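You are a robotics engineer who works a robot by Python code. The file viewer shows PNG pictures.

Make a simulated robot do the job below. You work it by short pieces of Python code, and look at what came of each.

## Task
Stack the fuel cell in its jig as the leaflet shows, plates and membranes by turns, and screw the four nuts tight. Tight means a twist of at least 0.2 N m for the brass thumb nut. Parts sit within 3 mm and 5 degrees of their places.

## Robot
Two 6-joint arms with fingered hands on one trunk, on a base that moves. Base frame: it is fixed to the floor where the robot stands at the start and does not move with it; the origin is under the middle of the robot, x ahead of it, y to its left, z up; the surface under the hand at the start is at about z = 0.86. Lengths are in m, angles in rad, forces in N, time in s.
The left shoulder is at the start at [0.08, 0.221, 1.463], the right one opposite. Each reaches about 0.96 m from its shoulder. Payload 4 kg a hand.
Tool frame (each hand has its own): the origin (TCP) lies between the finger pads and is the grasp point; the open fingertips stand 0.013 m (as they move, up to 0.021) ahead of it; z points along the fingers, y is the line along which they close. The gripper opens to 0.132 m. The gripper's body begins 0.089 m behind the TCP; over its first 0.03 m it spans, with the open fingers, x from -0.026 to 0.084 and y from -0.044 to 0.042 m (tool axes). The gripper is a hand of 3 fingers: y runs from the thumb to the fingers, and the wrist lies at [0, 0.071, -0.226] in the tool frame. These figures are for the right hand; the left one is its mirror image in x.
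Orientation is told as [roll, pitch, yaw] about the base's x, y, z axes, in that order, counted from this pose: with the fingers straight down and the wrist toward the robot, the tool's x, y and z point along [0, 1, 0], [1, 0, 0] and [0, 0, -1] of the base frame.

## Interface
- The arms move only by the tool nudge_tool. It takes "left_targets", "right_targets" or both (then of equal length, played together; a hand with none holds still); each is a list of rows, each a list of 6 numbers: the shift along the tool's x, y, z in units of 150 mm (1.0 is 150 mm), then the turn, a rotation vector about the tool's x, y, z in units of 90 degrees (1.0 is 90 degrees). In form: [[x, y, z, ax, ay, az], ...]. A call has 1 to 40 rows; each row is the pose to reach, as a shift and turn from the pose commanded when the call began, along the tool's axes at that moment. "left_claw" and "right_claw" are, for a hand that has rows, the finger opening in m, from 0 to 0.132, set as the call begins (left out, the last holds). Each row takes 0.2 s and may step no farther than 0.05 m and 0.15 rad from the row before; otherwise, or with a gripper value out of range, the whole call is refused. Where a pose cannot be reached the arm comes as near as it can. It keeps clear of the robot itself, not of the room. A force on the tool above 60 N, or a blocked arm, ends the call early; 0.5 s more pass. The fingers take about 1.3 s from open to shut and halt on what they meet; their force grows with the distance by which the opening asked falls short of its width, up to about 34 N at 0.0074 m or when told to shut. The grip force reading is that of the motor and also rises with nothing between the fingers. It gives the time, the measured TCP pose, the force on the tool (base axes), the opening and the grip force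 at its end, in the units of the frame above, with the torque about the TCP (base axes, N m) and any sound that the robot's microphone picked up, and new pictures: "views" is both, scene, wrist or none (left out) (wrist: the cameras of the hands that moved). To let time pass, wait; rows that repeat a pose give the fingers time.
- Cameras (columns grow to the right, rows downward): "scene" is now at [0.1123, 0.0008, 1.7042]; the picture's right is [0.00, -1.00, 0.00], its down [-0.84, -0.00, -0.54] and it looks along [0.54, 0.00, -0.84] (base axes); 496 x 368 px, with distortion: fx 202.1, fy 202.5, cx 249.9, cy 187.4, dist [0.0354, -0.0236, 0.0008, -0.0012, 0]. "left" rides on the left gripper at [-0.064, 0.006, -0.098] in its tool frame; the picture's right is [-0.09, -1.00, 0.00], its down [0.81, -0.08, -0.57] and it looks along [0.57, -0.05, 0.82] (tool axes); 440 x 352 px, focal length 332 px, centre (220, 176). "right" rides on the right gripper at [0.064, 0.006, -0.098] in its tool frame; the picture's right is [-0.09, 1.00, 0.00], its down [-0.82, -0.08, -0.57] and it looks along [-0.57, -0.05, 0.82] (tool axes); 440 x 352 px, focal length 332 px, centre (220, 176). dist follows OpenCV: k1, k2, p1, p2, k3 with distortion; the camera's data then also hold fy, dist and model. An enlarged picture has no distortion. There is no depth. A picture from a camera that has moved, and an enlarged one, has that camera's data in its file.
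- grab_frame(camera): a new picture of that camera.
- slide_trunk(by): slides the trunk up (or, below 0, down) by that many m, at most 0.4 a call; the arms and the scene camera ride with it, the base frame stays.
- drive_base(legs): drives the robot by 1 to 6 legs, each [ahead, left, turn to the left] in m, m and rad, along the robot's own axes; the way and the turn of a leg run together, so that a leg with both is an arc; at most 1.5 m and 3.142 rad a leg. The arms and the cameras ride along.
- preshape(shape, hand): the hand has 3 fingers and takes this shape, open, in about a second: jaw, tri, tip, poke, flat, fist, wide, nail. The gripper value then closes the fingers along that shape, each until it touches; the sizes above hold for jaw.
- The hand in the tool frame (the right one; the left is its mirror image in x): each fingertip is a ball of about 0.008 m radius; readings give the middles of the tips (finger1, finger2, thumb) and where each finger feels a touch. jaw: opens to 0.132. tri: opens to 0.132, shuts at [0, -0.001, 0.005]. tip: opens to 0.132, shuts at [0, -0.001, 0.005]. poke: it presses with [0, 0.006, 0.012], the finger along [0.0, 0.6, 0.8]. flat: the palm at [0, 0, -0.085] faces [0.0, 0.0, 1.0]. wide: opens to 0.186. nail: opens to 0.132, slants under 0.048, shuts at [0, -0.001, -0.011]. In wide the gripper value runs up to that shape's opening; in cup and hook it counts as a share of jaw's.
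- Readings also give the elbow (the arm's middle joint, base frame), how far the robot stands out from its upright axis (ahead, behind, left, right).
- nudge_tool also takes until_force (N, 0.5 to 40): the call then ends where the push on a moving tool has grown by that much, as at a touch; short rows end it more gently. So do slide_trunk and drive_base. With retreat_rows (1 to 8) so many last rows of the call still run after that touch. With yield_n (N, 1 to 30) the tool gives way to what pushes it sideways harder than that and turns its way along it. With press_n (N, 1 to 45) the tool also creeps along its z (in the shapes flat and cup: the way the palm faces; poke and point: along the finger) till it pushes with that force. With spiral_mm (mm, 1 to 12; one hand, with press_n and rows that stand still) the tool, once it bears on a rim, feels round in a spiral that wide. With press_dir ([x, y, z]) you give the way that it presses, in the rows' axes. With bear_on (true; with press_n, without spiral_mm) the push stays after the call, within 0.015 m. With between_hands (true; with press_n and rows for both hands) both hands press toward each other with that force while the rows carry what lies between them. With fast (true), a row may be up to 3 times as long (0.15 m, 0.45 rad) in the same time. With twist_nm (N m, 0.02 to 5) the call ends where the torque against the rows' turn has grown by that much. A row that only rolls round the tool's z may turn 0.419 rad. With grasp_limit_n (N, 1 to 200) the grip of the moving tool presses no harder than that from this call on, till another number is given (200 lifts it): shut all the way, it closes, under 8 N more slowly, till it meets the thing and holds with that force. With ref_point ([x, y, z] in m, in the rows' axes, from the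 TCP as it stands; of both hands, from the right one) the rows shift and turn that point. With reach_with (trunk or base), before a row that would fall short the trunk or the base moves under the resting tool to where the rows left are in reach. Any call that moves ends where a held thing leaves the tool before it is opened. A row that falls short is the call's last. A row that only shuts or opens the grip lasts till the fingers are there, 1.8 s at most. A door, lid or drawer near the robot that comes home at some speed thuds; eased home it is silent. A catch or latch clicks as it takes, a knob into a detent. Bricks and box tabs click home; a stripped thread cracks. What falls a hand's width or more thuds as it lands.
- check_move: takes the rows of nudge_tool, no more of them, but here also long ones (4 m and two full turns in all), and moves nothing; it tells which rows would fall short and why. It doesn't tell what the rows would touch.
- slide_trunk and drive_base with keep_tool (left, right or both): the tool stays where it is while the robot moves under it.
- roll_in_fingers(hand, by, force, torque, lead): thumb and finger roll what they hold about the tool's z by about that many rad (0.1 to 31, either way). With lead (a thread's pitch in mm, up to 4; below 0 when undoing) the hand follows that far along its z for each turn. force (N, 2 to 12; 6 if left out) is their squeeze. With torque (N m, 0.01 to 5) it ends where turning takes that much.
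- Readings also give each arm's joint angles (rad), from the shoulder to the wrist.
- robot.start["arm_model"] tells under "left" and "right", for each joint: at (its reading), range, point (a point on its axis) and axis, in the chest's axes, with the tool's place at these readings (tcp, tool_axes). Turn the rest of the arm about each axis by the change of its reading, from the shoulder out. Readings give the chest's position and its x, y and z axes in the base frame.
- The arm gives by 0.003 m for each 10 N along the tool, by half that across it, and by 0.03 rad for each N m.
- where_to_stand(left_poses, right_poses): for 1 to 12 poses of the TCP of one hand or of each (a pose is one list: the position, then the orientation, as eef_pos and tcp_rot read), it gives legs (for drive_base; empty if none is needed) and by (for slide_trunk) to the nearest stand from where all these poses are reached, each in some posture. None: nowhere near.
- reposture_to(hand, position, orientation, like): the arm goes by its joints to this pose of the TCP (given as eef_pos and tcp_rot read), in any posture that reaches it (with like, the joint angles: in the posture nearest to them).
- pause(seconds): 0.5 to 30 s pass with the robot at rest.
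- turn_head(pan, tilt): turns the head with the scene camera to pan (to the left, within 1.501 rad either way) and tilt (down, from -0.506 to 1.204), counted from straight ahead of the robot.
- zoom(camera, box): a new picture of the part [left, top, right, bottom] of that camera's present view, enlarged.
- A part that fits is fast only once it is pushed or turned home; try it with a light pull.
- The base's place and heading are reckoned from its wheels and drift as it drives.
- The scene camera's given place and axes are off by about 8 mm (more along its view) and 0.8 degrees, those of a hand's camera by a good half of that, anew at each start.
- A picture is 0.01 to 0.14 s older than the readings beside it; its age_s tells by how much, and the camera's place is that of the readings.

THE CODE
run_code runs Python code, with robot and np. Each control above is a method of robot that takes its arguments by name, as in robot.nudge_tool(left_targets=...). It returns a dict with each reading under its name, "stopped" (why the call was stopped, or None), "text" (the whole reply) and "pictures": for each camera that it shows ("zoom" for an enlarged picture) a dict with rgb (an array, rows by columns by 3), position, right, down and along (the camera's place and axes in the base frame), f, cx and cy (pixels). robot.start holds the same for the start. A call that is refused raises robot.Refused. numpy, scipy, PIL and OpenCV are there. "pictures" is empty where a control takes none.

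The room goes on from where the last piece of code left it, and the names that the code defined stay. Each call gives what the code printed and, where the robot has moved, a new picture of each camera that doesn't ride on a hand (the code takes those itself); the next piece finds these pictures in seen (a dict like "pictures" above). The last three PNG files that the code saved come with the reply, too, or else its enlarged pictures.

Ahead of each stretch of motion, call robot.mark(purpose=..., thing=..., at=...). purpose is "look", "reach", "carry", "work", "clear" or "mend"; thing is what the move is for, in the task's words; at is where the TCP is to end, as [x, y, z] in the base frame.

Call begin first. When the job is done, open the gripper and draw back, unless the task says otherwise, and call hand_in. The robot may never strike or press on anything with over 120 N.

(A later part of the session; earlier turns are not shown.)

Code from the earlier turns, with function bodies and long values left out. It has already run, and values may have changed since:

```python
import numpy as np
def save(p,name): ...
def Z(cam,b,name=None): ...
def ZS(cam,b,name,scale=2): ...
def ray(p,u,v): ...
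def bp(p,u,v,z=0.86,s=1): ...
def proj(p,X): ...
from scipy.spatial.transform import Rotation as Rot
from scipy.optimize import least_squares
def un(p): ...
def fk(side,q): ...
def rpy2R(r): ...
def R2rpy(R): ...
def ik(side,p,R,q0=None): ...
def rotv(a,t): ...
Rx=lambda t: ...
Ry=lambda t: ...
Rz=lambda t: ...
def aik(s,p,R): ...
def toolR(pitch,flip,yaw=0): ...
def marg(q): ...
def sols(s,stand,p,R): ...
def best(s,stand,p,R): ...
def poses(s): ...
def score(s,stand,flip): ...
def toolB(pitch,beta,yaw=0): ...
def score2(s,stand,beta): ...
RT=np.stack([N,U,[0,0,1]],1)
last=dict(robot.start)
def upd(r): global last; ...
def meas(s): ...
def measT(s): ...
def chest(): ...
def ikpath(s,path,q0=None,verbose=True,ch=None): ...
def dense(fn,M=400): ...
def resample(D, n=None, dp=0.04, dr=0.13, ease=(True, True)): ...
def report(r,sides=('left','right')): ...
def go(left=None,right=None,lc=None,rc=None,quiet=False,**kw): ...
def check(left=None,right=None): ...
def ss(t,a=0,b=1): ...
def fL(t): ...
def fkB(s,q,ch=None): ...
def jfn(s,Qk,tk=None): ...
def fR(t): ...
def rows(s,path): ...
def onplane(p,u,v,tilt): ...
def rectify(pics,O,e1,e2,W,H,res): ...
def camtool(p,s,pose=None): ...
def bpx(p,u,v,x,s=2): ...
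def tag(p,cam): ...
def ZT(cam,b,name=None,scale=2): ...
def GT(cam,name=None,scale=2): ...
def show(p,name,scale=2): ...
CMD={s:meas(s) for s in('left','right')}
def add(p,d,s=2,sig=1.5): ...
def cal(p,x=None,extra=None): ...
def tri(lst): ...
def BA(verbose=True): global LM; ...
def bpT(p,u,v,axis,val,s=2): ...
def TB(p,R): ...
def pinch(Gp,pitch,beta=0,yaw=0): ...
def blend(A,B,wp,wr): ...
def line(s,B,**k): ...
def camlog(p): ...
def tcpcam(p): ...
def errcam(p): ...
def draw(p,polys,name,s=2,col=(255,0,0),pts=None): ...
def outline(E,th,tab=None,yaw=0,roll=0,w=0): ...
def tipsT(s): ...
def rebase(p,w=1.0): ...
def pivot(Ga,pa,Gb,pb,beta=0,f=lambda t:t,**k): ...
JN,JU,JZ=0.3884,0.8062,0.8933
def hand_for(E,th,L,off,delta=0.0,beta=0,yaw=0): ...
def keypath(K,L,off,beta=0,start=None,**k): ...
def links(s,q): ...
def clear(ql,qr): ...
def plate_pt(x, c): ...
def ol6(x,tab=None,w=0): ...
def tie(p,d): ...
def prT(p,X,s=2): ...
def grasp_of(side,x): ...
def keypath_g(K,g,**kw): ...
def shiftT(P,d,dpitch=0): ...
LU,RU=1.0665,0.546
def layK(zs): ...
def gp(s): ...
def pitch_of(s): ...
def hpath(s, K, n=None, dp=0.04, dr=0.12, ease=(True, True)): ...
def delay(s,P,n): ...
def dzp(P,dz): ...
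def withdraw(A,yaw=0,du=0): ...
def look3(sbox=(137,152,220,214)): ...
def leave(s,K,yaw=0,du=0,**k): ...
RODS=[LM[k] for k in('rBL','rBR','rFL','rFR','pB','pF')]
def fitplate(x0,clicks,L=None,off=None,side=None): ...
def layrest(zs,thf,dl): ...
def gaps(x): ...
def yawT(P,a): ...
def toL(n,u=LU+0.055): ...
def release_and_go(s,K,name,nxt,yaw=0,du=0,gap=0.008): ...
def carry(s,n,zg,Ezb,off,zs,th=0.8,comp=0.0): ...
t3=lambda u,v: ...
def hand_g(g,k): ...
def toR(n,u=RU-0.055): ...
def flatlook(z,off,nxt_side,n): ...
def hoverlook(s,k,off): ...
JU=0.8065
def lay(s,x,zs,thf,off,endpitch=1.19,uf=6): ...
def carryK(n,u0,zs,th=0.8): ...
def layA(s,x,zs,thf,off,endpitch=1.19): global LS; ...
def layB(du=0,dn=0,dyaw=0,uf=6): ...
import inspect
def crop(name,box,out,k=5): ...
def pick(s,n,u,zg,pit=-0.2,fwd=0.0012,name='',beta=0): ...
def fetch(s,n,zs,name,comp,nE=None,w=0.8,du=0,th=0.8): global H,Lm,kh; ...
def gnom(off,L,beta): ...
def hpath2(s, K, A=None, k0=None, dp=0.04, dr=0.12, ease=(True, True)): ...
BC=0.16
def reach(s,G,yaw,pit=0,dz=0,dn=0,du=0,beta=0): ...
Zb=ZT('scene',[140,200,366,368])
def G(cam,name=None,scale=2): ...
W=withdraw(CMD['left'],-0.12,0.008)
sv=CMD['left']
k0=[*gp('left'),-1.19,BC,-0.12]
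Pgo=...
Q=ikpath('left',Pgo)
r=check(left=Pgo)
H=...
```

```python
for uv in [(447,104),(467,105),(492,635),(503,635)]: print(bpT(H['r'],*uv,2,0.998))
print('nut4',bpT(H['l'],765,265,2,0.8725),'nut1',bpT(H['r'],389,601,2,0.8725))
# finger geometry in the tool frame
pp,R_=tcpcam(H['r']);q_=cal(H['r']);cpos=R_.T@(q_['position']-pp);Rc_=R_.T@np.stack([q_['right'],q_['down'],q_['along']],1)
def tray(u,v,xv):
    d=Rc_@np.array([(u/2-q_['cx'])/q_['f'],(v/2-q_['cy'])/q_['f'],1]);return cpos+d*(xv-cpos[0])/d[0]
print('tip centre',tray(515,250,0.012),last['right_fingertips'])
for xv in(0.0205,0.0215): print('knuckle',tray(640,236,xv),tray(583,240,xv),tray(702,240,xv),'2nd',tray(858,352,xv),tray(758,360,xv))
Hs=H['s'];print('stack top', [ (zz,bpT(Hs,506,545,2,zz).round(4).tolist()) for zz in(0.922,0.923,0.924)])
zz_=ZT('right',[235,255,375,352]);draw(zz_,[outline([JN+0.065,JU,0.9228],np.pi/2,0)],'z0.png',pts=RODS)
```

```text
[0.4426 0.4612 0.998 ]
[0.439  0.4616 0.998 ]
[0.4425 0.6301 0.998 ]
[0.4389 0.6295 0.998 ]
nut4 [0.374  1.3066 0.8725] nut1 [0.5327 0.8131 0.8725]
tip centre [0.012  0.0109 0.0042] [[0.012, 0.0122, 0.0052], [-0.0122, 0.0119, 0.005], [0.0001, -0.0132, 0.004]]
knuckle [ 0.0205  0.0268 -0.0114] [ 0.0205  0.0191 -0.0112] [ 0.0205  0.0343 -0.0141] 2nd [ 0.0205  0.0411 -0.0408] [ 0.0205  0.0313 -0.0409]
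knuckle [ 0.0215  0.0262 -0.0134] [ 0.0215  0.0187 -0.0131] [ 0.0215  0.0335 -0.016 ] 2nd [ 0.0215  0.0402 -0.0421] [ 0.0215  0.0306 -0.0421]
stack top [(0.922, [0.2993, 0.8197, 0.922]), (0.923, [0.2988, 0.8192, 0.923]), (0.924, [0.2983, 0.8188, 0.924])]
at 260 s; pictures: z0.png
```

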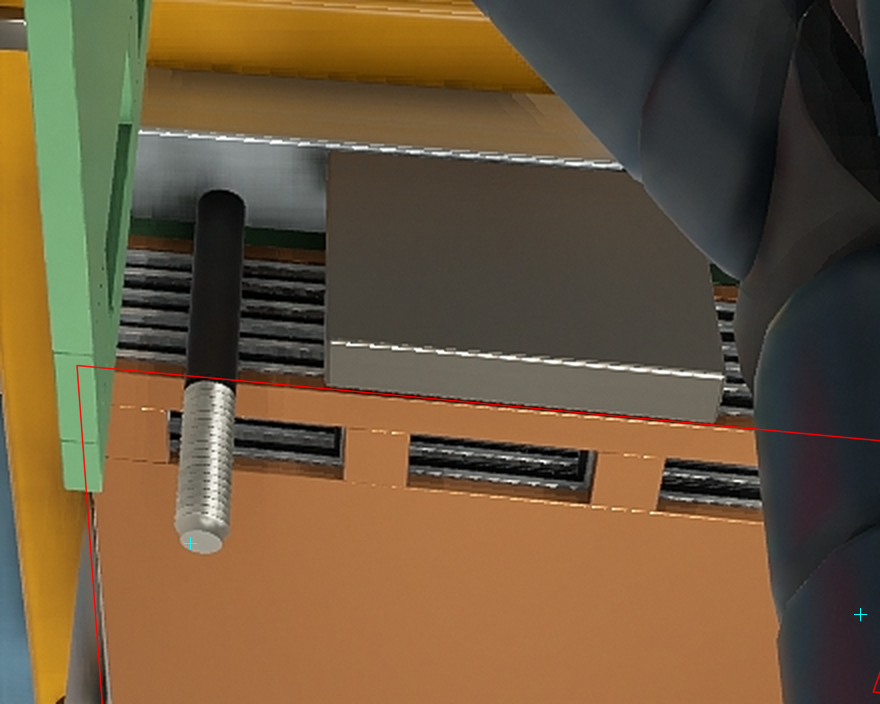

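```python
rebase(H['r'],0.9)
OFFG=-0.057;zg=0.9899;ng=0.4410
B=pinch([ng-0.0008,RU+0.0003+OFFG,zg],-0.17);A=CMD['right']
robot.mark(purpose='reach',thing='green insulator',at=list(B[0]))
def fn(t):
    p,R=blend(A,B,t,t);d=B[0]-A[0];w=min(1,t/0.5)
    return (np.r_[A[0][:2]+d[:2]*w,p[2]],R)
r=go(right=resample(dense(fn,100),dp=0.01),rc=0.013,until_force=3)
if not r['stopped']:
    p=GT('right');errcam(p);show(p,'c0.png')
    robot.mark(purpose='carry',thing='green insulator',at=list(RT@np.array([0.328,JU+OFFG,0.945])))
    go(right=[pinch([ng,RU+0.0003+OFFG,zg],-0.17)],rc=0.0);print(last['right_fingertips'])
    P,kh,Lm=carry('right',0.4408,zg,0.8675,OFFG,0.9248,th=0.8,comp=-0.04)
    Q=ikpath('right',P);print(min(clear(last['left_joint angles'],q) for q in Q),kh,Lm);r=check(right=P)
    if 'short' not in r['text'] and last['right_finger_gap']>0.001:
        go(right=P);print(last['right_fingertips'],last['right_moment'])
        H=look3((136,150,219,212));show(H['s'],'z0.png');show(H['r'],'z1.png')
        for kk in 'sr': print({k:tuple(np.round(prT(H[kk],LM[k])).astype(int).tolist()) for k in('rBL','rBR','rFL','rFR','pB','pF')})
```

```text
right T [0.4396 0.4893 0.9952] err mm [0.7 0.  0.9] rot [ 0.003 -0.003  0.002] gap 0.0128 grip 0.0 F [ 0.2 -0.1  1.1] q [-0.42  0.4   0.    1.66 -0.34 -1.25 -2.74]
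clock: 262.0 | right joints allow a turn about the tool's z of: [1.571, -0.175]
right cam-derived err mm [0.2 0.8 1.1] [ 0.0024 -0.0015  0.0007]
right T [0.4392 0.4894 0.9946] err mm [-0.5  0.1  0.3] rot [0.002 0.002 0.002] gap 0.0022 grip 33.5 F [-2.1 -0.1 -0.5] q [-0.42  0.41  0.    1.65 -0.34 -1.25 -2.74]
clock: 263.2 | right_touch: [[0.0115, 0.0014, 0.0062], [-0.0119, 0.0021, 0.0044], [0.0, -0.0028, 0.0023]] | right joints allow a turn about the tool's z of: [1.571, -0.175]
[[0.012, 0.0062, 0.005], [-0.0116, 0.0075, 0.0061], [0.0, -0.0078, 0.0032]]
right rows 17 min margins [0.78 1.42 9.   0.57 1.53 0.53 0.2 ] max step [0.09 0.05 0.   0.13 0.12 0.07 0.11] end [-1.09  0.39  0.    1.49 -1.34 -1.12 -1.92]
0.21383753465875674 [0.407, 0.8065, 0.9498, 0.8, 0] 0.12239999999999995
every row is in reach
right fingertips at the last pose, as now bent (base frame): [[0.771, 0.221, 1.03], [0.789, 0.237, 1.031], [0.786, 0.221, 1.042]]
right T [0.3177 0.7522 1.0372] err mm [ 2.   2.9 -0.7] rot [ 0.005  0.003 -0.   ] gap 0.0024 grip 34.2 F [-0.5 -0.1 -1.2] q [-1.1   0.39  0.    1.49 -1.33 -1.13 -1.93]
clock: 267.2 | right_touch: [[0.0106, 0.0024, 0.0042], [-0.0123, 0.0022, 0.0046], [-0.0006, -0.0017, 0.002]] | right joints allow a turn about the tool's z of: [1.571, -0.698]
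[[0.012, 0.0062, 0.005], [-0.0116, 0.0075, 0.0061], [-0.0005, -0.0073, 0.0014]] [-0.03, 0.1, 0.0]
left cam-derived err mm [-1.6  2.2 -0.2] [ 0.0076  0.0014 -0.0014]
right cam-derived err mm [1.1 1.4 0.4] [ 0.0049  0.004  -0.0022]
{'rBL': (302, 272), 'rBR': (795, 272), 'rFL': (238, 482), 'rFR': (759, 485), 'pB': (495, 233), 'pF': (571, 557)}
{'rBL': (431, 403), 'rBR': (368, -22), 'rFL': (589, 500), 'rFR': (618, -6), 'pB': (391, 266), 'pF': (698, 249)}
at 267 s; pictures: scene, c0.png, z0.png, z1.png
```

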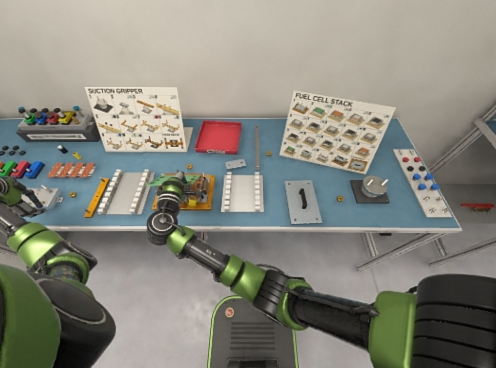

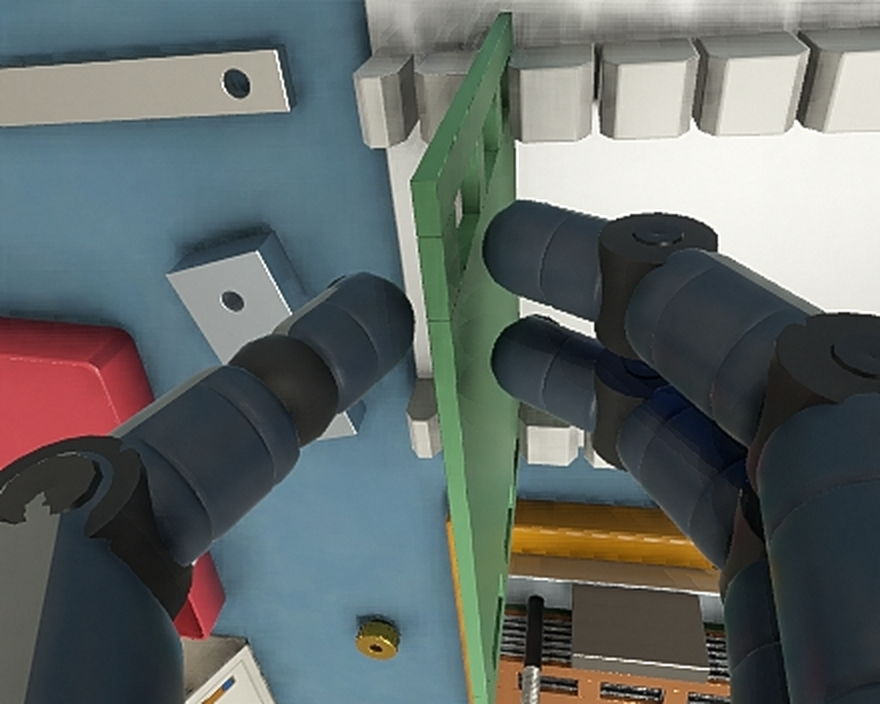

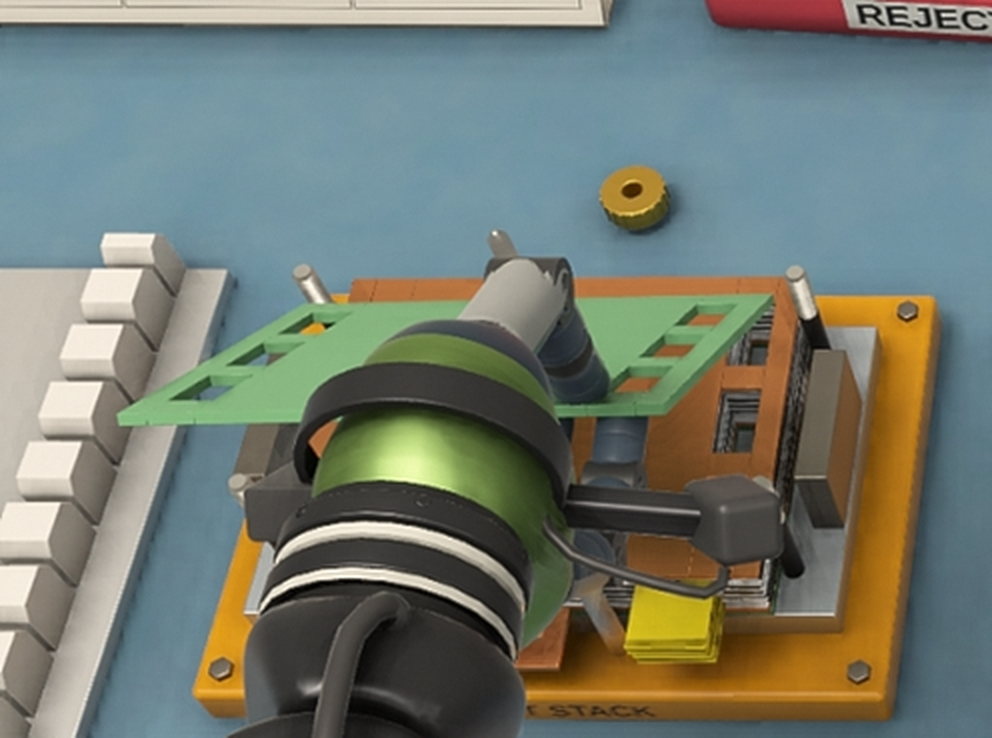

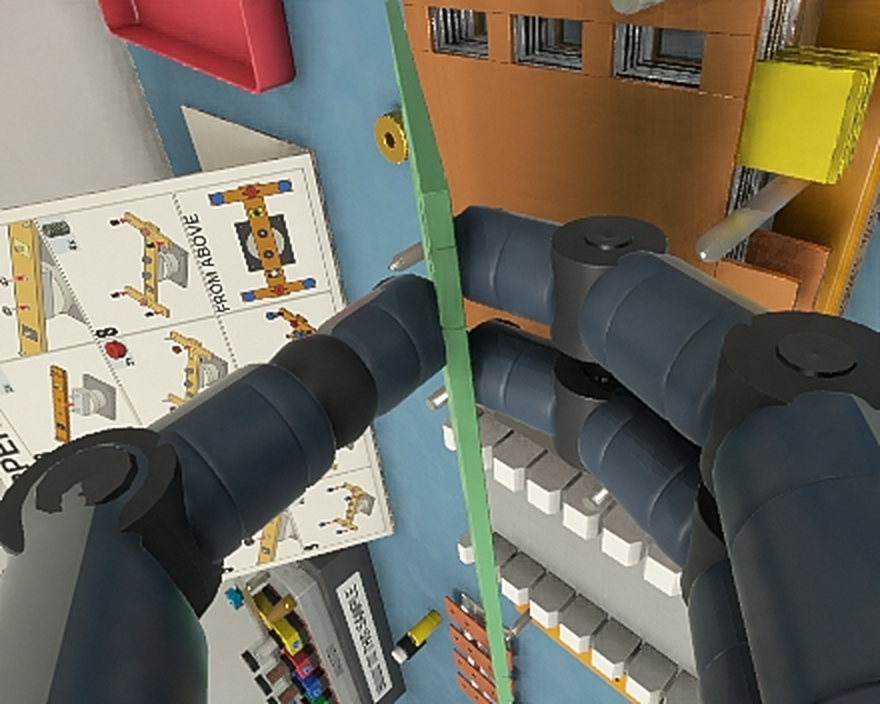

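```python
crop('z0.png',(620,250,830,440),'c0.png',4);crop('z0.png',(100,250,350,440),'c1.png',4)
```

```text
at 267 s; pictures: c0.png, c1.png
```

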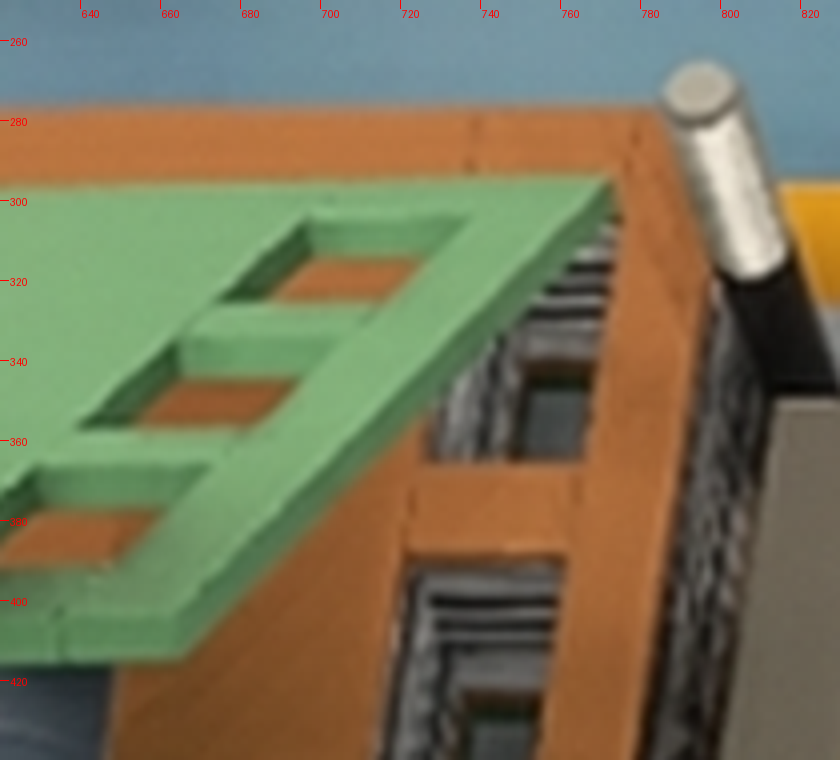

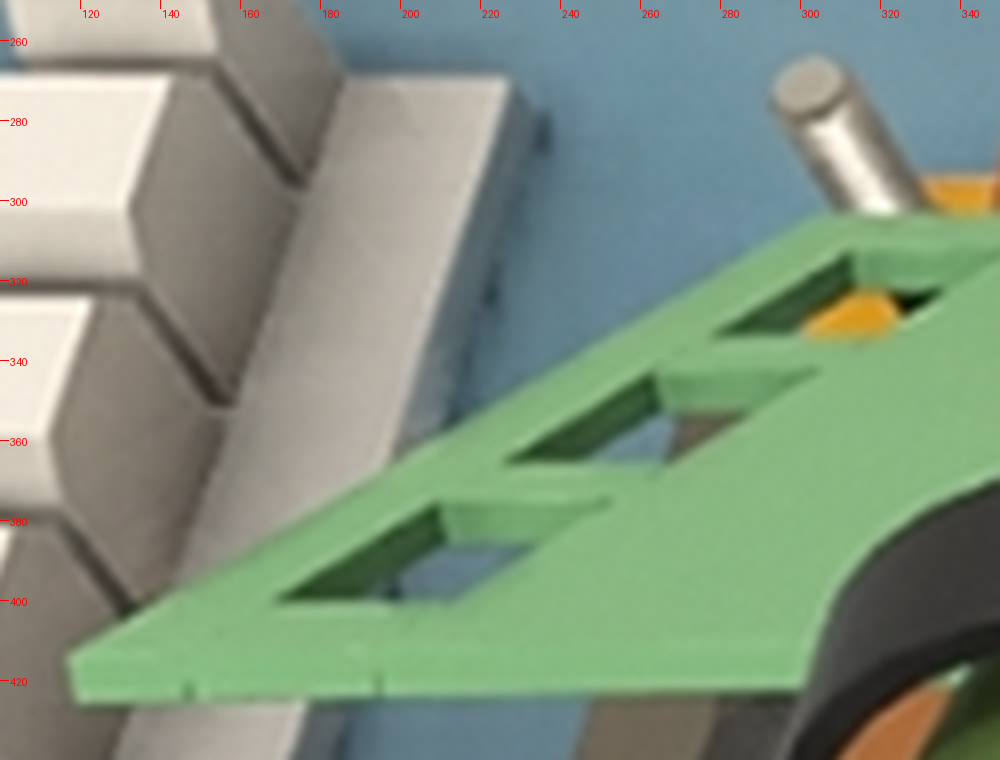

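```python
tie(H['s'],dict(rBR=(795,272.5),rBL=(302.5,272),pB=(495.5,233),rFL=(239,482)))
H['r'].pop('off',None)
cl=[(H['s'],(.002,-.085,0),(772.5,293)),(H['s'],(.002,.085,0),(304,304)),(H['s'],(.002,-.085,.13),(664,403)),(H['s'],(.002,.085,.13),(116.5,414)),(H['s'],(-.002,-.085,.13),(666,414.5)),(H['s'],(-.002,.085,.13),(119,425.5)),(H['r'],(.002,-.085,.13),(421,195)),(H['r'],(-.002,-.085,.13),(447,191))]
x=fitplate([0.41,JU,0.95,0.82,0,0],cl,Lm,OFFG,'right');print(pitch_of('right'))
x2=fitplate([0.41,JU,0.95,0.82,0,0],cl[:6])
```

```text
scene landmark offsets [[0.1, 0.1], [0.9, 0.5], [0.5, 0.5], [1.0, 0.5]]
fit E [0.4172 0.8059 0.956 ] th,yaw,roll [ 0.8961  0.0016 -0.0417] res [ 0.1  0.4  0.7 -0.6 -4.   0.4 -0.7 -0.1 -4.4  1.4 -0.7  0.8 -1.3 -0.7  0.1 -1.4]
 side offsets mm: rear edge -0.6, front edge 2.7
 grip [-0.0014 -0.0595  0.1245] rel rot (plate axes) [ 0.066  0.095 -0.034]
-0.8000000000000002
fit E [0.4164 0.8056 0.957 ] th,yaw,roll [ 0.8938  0.0071 -0.0358] res [ 0.8  0.3 -0.8 -0.2 -0.1 -0.6  0.3 -0.3 -0.5  0.4  0.3  0.6]
 side offsets mm: rear edge -0.9, front edge 1.3
at 267 s; pictures: none, as the robot has not moved
```

```python
def retie(p,d,sp=0.0012,sr=0.003):
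    p.pop('off',None);p0=np.array(p.get('pos0',p['position']));p['pos0']=p0
    R0_=p.get('R0_',np.stack([p['right'],p['down'],p['along']],1));p['R0_']=R0_
    def setp(v):
        p['position']=p0+RT@v[:3];Rn=Rot.from_rotvec(RT@v[3:]).as_matrix()@R0_;p['right'],p['down'],p['along']=Rn.T
    def fr(v):
        setp(v);return np.concatenate([(prT(p,LM[k] if isinstance(k,str) else k)-uv)/1.2 for k,uv in (d.items() if isinstance(d,dict) else d)]+[v[:3]/sp,v[3:]/sr])
    so=least_squares(fr,np.zeros(6),x_scale=0.001);setp(so.x);print(p['cam'],'shift mm',(so.x[:3]*1000).round(1),'rot',so.x[3:].round(4),'res',(so.fun[:-6]*1.2).round(1));return so.x
retie(H['r'],dict(pB=(390,267),pF=(702,256),rFL=(594,503),rBL=(431,404)))
x=fitplate([0.41,JU,0.95,0.82,0,0],cl,0.123,OFFG,'right')
```

```text
right shift mm [ 1.9 -0.7 -0.9] rot [0.0011 0.0002 0.002 ] res [ 2.   1.5  0.  -2.2 -3.3  0.1  1.5  1.3]
fit E [0.4165 0.8057 0.9569] th,yaw,roll [ 0.8937  0.0075 -0.0353] res [ 0.7  0.3 -0.9 -0.2  0.1 -0.7  0.4 -0.3 -0.3  0.3  0.4  0.5 -1.   0.4  1.1 -0.3]
 side offsets mm: rear edge -0.8, front edge 1.3
 grip [-0.0019 -0.0581  0.1239] rel rot (plate axes) [ 0.058  0.093 -0.033]
at 267 s; pictures: none, as the robot has not moved
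```

```python
H=layA('right',x,0.9248,1.385,OFFG,endpitch=1.06)
draw(H['s'],[outline([0.4517,JU,0.9248],1.08,None,w=0.002)],'z0.png',pts=RODS)
crop('z0.png',(650,230,840,490),'c0.png',4);crop('z0.png',(190,230,400,490),'c1.png',4)
```

```text
right rows 12 min margins [0.77 1.52 9.   1.04 1.01 0.9  1.12] max step [0.02 0.01 0.   0.05 0.09 0.03 0.09] end [-1.1   0.37  0.    1.08 -1.85 -1.11 -1.29]
every row is in reach
right fingertips at the last pose, as now bent (base frame): [[0.779, 0.21, 0.939], [0.797, 0.226, 0.94], [0.79, 0.214, 0.953]]
right T [0.3379 0.7476 0.9845] err mm [ 0.3 -0.5  0.7] rot [ 0.003  0.    -0.004] gap 0.0024 grip 33.5 F [-0.  -0.6 -1. ] q [-1.08  0.38  0.    1.27 -1.6  -1.06 -1.56]
clock: 269.0 | right_touch: [[0.0116, 0.0023, 0.0039], [-0.0127, 0.0023, 0.0043], [-0.0003, -0.0026, 0.0033]] | right joints allow a turn about the tool's z of: [5.061, -0.873]
left cam-derived err mm [-1.7  2.2 -0.2] [ 0.0075  0.0013 -0.0014]
right cam-derived err mm [-0.1  0.4  0.7] [ 0.0008  0.0015 -0.0043]
[(802.8, 255.5), (353.3, 253.3), (206.3, 420.4), (592.7, 422.6), (571.3, 458.9), (658.2, 459.4), (677.4, 423.0), (719.7, 423.3), (802.8, 255.5)]
{'rBL': (302.0, 247.5), 'rBR': (794.5, 248.4), 'rFL': (238.5, 457.1), 'rFR': (758.9, 460.1), 'pB': (495.1, 208.6), 'pF': (570.6, 532.5)}
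at 269 s; pictures: scene, z0.png, c0.png, c1.png
```

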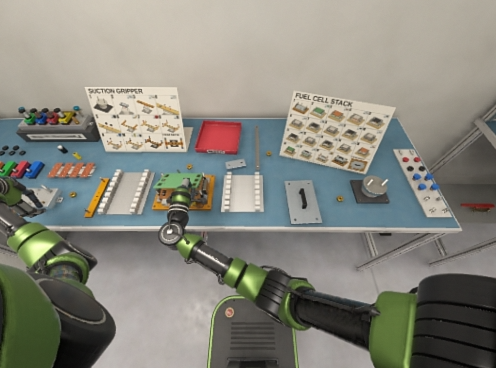

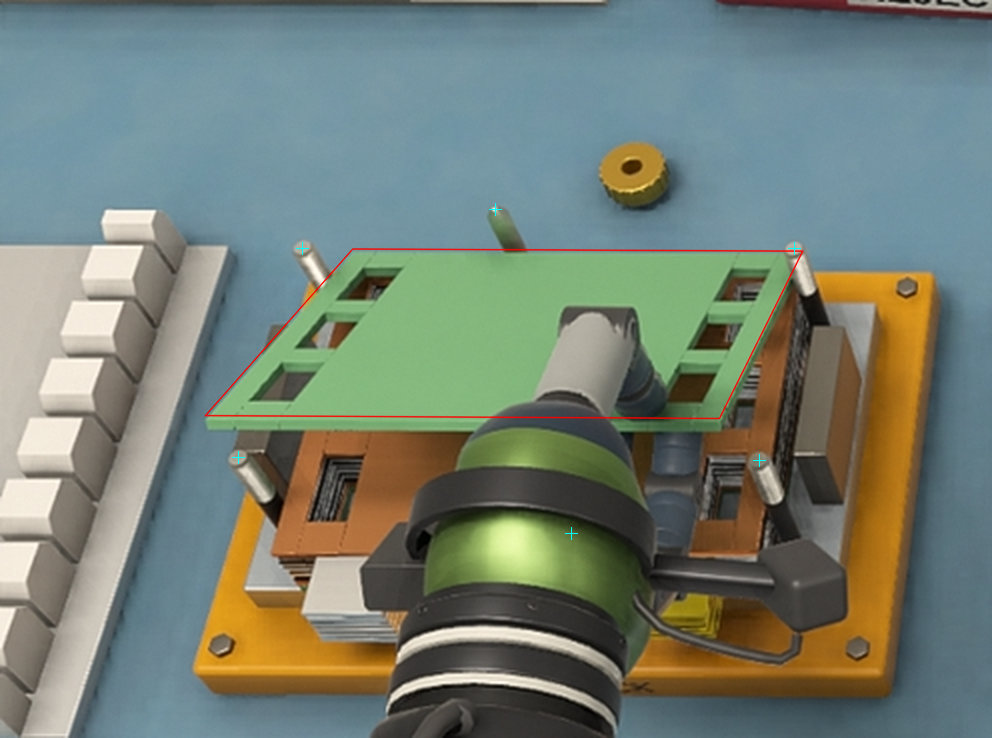

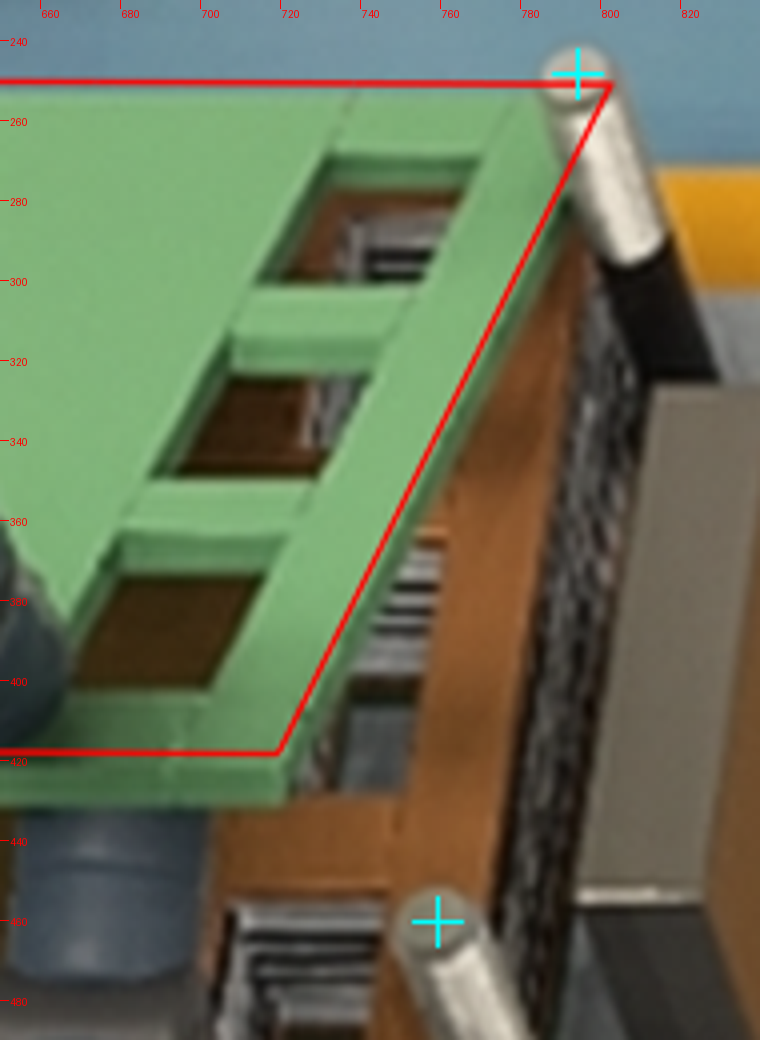

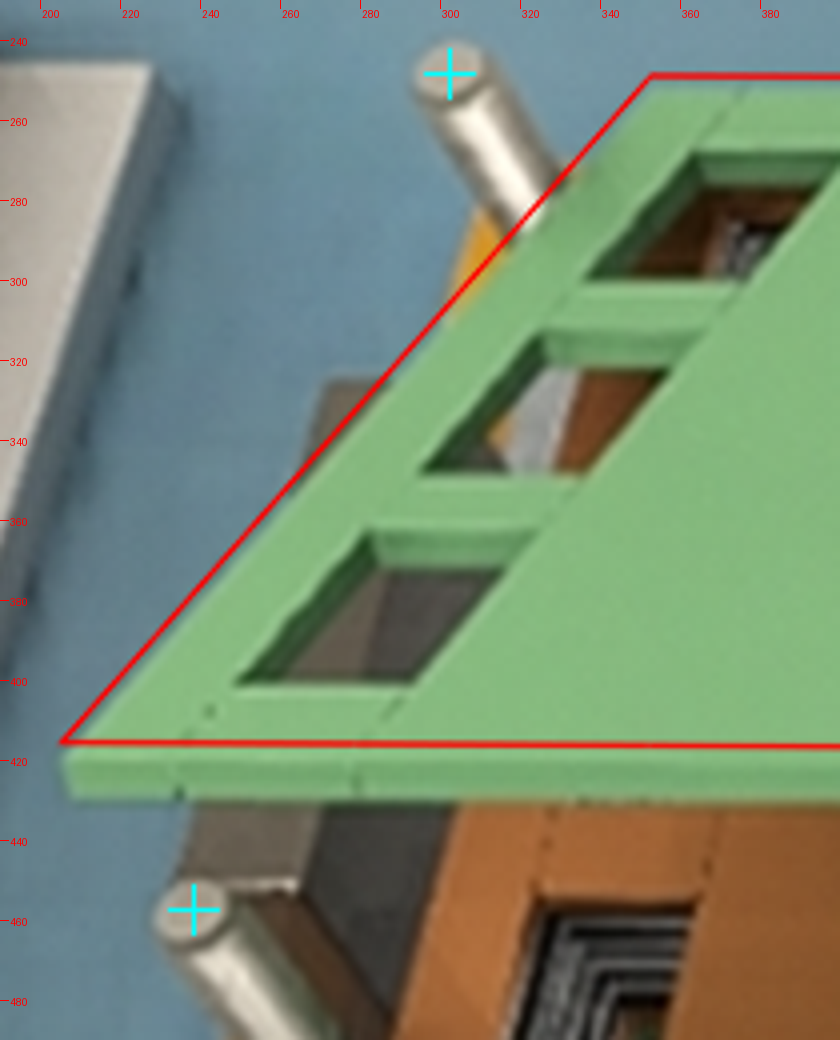

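```python
H=layB(0.0,0.001)
draw(H['s'],[outline([0.4527,JU,0.9248],1.385,None,w=0.002)],'z0.png',pts=RODS);show(H['r'],'z1.png');crop('z0.png',(660,160,880,520),'c0.png',3)
```

```text
right T [0.3274 0.7487 0.9489] err mm [-0.   0.6  1.3] rot [-0.002 -0.    -0.003] gap 0.0024 grip 33.6 F [-1.  -0.4  1.7] q [-1.11  0.37  0.    1.1  -1.84 -1.11 -1.31]
clock: 271.0 | right_touch: [[0.0104, 0.001, 0.0036], [-0.0126, 0.0026, 0.0031], [0.0003, -0.0018, 0.0031]] | right joints allow a turn about the tool's z of: [4.887, -0.873]
[[0.0128, 0.0064, 0.0049], [-0.0116, 0.0075, 0.0061], [-0.0005, -0.0073, 0.0014]] [-0.13, 0.0, -0.03]
left cam-derived err mm [-1.6  2.3 -0.2] [ 0.0075  0.0012 -0.0015]
right cam-derived err mm [-0.8  0.9  1.5] [-0.0006  0.0032 -0.001 ]
at 271 s; pictures: scene, z0.png, z1.png, c0.png
```

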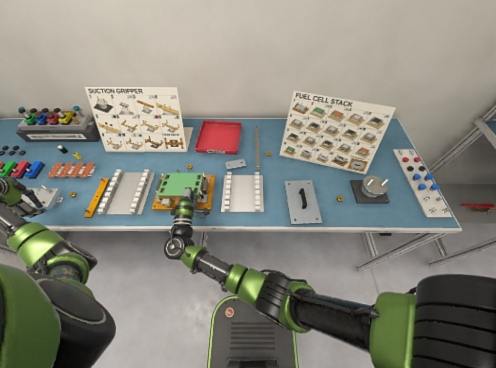

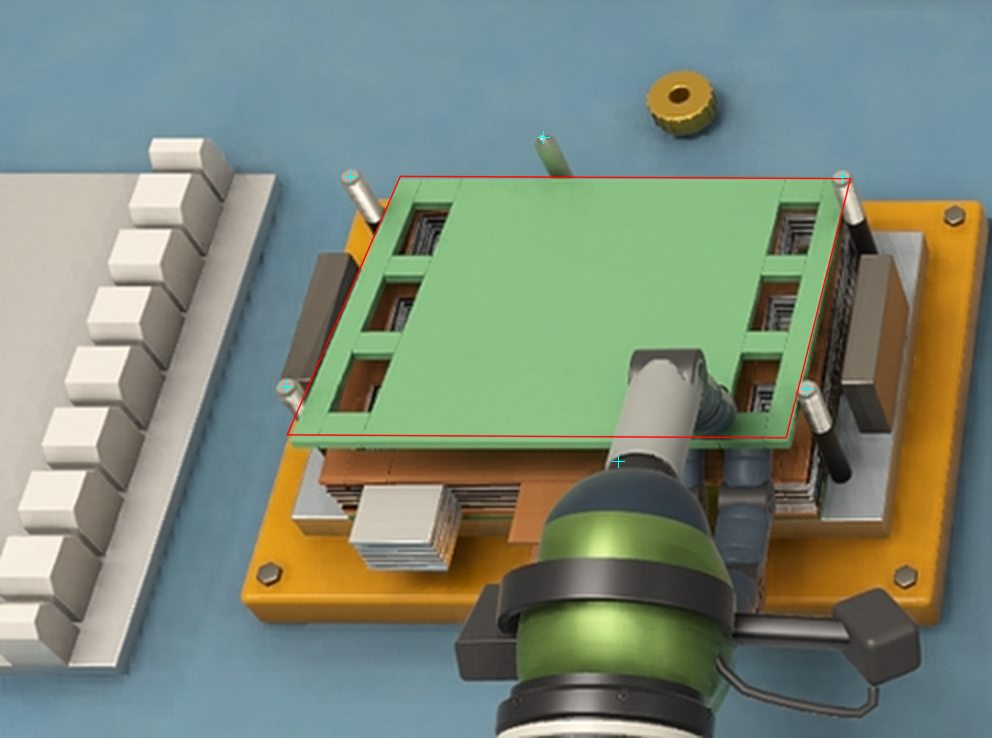

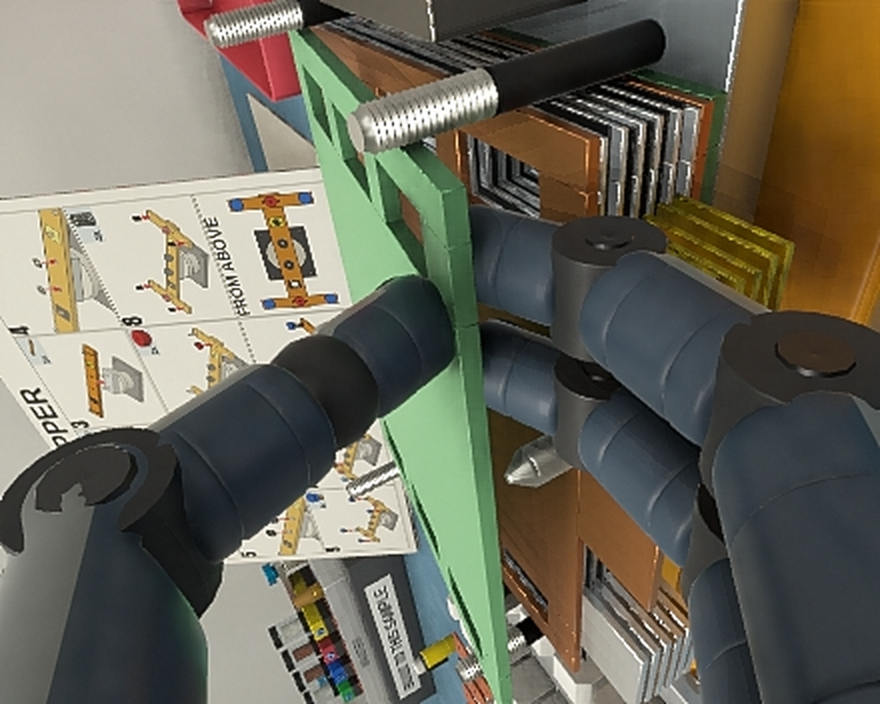

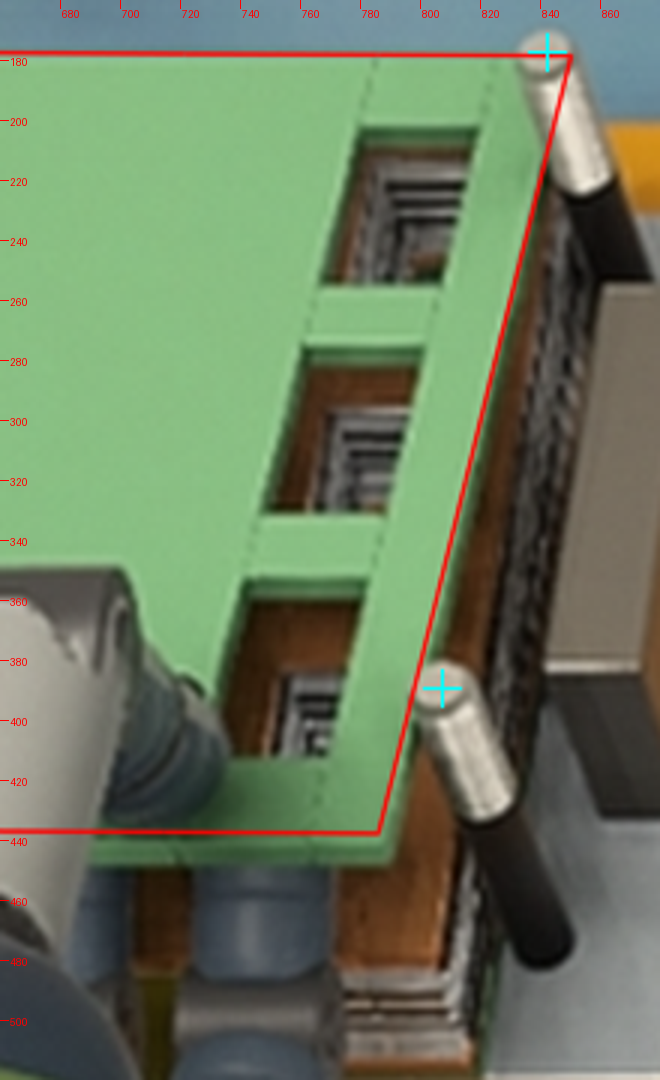

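```python
robot.mark(purpose='clear',thing='green insulator',at=list(RT@np.array([0.29,JU+OFFG,0.945])))
go(right=[CMD['right']],rc=0.010);ft=np.array(last['right_fingertips']);print(ft)
Ft=np.array([0,ft[:2,1].mean(),ft[:2,2].mean()])
p_,R_=CMD['right'];F0=RT.T@(p_+R_@Ft);pm,Rm_=meas('right');print('finger centre cmd',F0,'meas',RT.T@(pm+Rm_@Ft),pitch_of('right'))
H=look3((132,158,215,220));draw(H['s'],[outline([0.4527,JU,0.9248],1.41,None,w=0.002)],'z0.png',pts=RODS);draw(H['r'],[outline([0.4527,JU,0.9248],1.41,None,w=-0.002)],'z1.png',pts=RODS)
```

```text
right T [0.3276 0.7486 0.9485] err mm [0.2 0.5 0.9] rot [0.    0.006 0.   ] gap 0.0096 grip 0.1 F [-0.  -0.5  0.5] q [-1.11  0.37  0.    1.1  -1.83 -1.11 -1.31]
clock: 272.0 | left_mean force: [-0.32, 0.08, 0.35] | right_mean force: [0.04, 0.15, -0.18] | right_touch: [[0.012, 0.035, -0.0052], -, -] | right joints allow a turn about the tool's z of: [4.887, -0.873]
[[ 0.0125  0.0111  0.0056]
 [-0.0123  0.0118  0.005 ]
 [ 0.     -0.0099  0.0022]]
finger centre cmd [0.3265 0.7486 0.9351] meas [0.3266 0.7491 0.9359] -1.061003097434311
left cam-derived err mm [-1.7  2.2  0. ] [ 0.0077  0.0012 -0.0014]
right cam-derived err mm [0.8 0.6 1. ] [ 0.0003  0.005  -0.0008]
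at 272 s; pictures: scene, z0.png, z1.png
```

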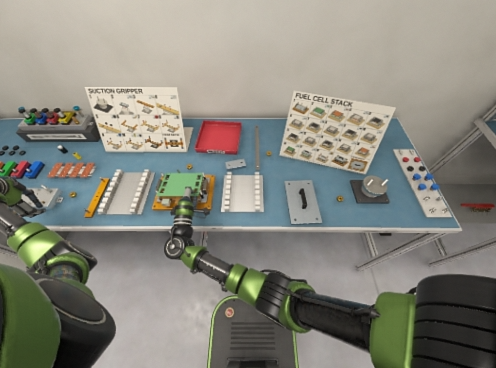

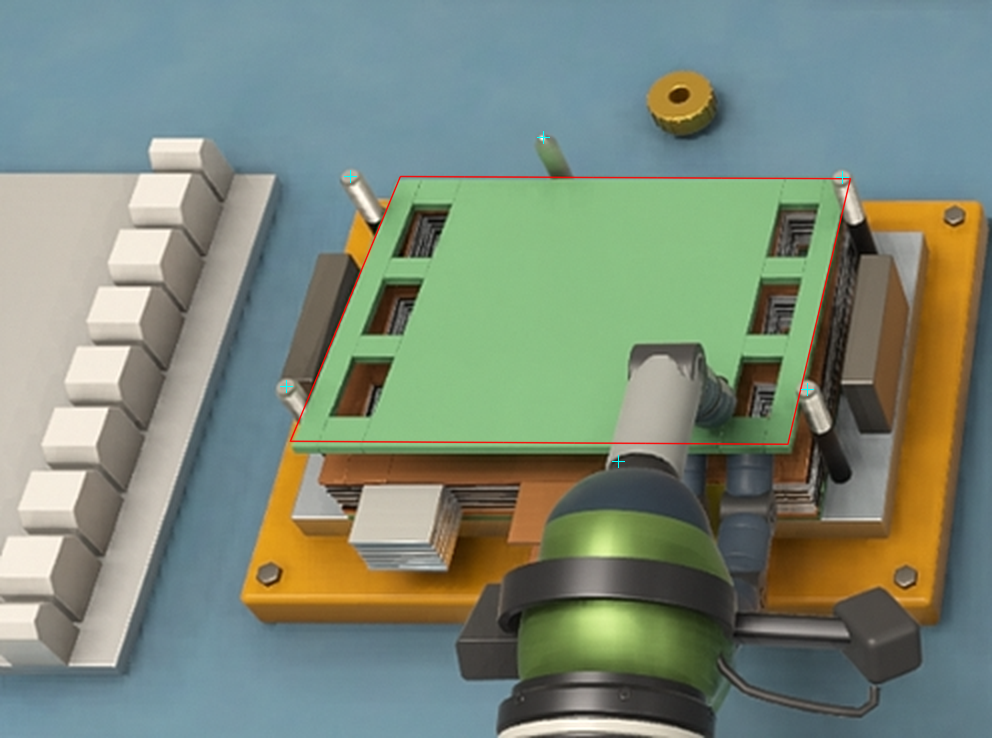

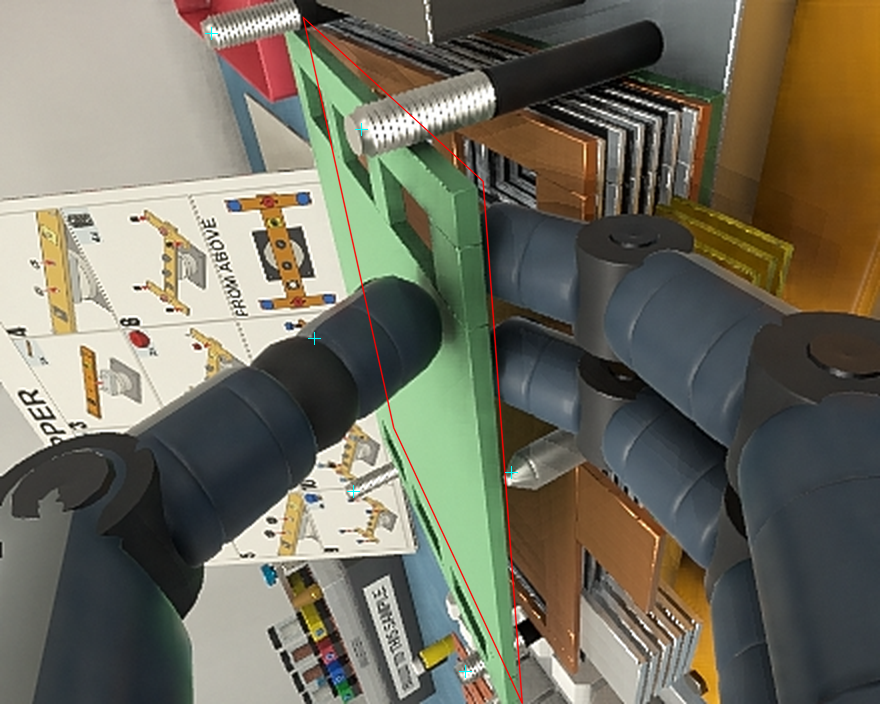

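```python
def rollF(A,Ft,dpit,dT):
    p_,R_=A;Rn=RT@Ry(dpit)@RT.T@R_;return (p_+R_@Ft+RT@np.array(dT)-Rn@Ft,Rn)
A=CMD['right']
P=[rollF(A,Ft,d_,[0.0002*d_/0.14,0,0]) for d_ in(0.04,0.09,0.14)]
go(right=P)
A=CMD['right'];Ft2=Ft+np.array([0,0.0022,0])
P=[rollF(A,Ft2,0.05,[0.0008,0,-0.0002]),rollF(A,Ft2,0.11,[0.0013,0,-0.0009]),rollF(A,Ft2,0.16,[0.0013,0,-0.0016])]
go(right=P,rc=0.0142);ft=np.array(last['right_fingertips']);print(ft)
Ft=np.array([0,ft[:2,1].mean(),ft[:2,2].mean()])
p_,R_=CMD['right'];pm,Rm_=meas('right');print('finger centre cmd',RT.T@(p_+R_@Ft),'meas',RT.T@(pm+Rm_@Ft),pitch_of('right'))
H=look3((132,158,215,220));draw(H['s'],[outline([0.4527,JU,0.9248],1.43,None,w=0.002)],'z0.png',pts=RODS);draw(H['r'],[outline([0.4527,JU,0.9248],1.43,None,w=-0.002)],'z1.png',pts=RODS)
```

```text
right T [0.3292 0.7495 0.9482] err mm [-0.1  1.4  0.8] rot [ 0.004  0.003 -0.003] gap 0.0083 grip 0.0 F [-0.8 -0.6 -0.4] q [-1.09  0.37  0.    1.19 -1.63 -1.06 -1.47]
clock: 273.1 | right_touch: [[0.0112, 0.0044, 0.0023], [-0.0117, 0.0051, 0.0014], [-0.0003, -0.002, 0.0056]] | right joints allow a turn about the tool's z of: [5.061, -0.873]
right T [0.3336 0.7484 0.9452] err mm [0.8 0.3 0.3] rot [-0.001 -0.    -0.003] gap 0.0127 grip 0.1 F [0.6 0.1 0.8] q [-1.06  0.39  0.    1.25 -1.4  -1.04 -1.66]
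clock: 274.1 | right_touch: [[0.0138, 0.0168, 0.0066], [-0.012, 0.0083, -0.0004], -] | right joints allow a turn about the tool's z of: [5.236, -0.873]
[[ 0.0121  0.0121  0.0049]
 [-0.0111  0.0139  0.0048]
 [-0.0009 -0.0109  0.0023]]
finger centre cmd [0.3268 0.7486 0.9325] meas [0.3275 0.7489 0.9327] -0.761003097434311
left cam-derived err mm [-1.4  2.2 -0.2] [ 0.0075  0.0014 -0.0014]
right cam-derived err mm [0.9 1.3 1.8] [-0.0015 -0.0003 -0.0023]
at 274 s; pictures: scene, z0.png, z1.png
```

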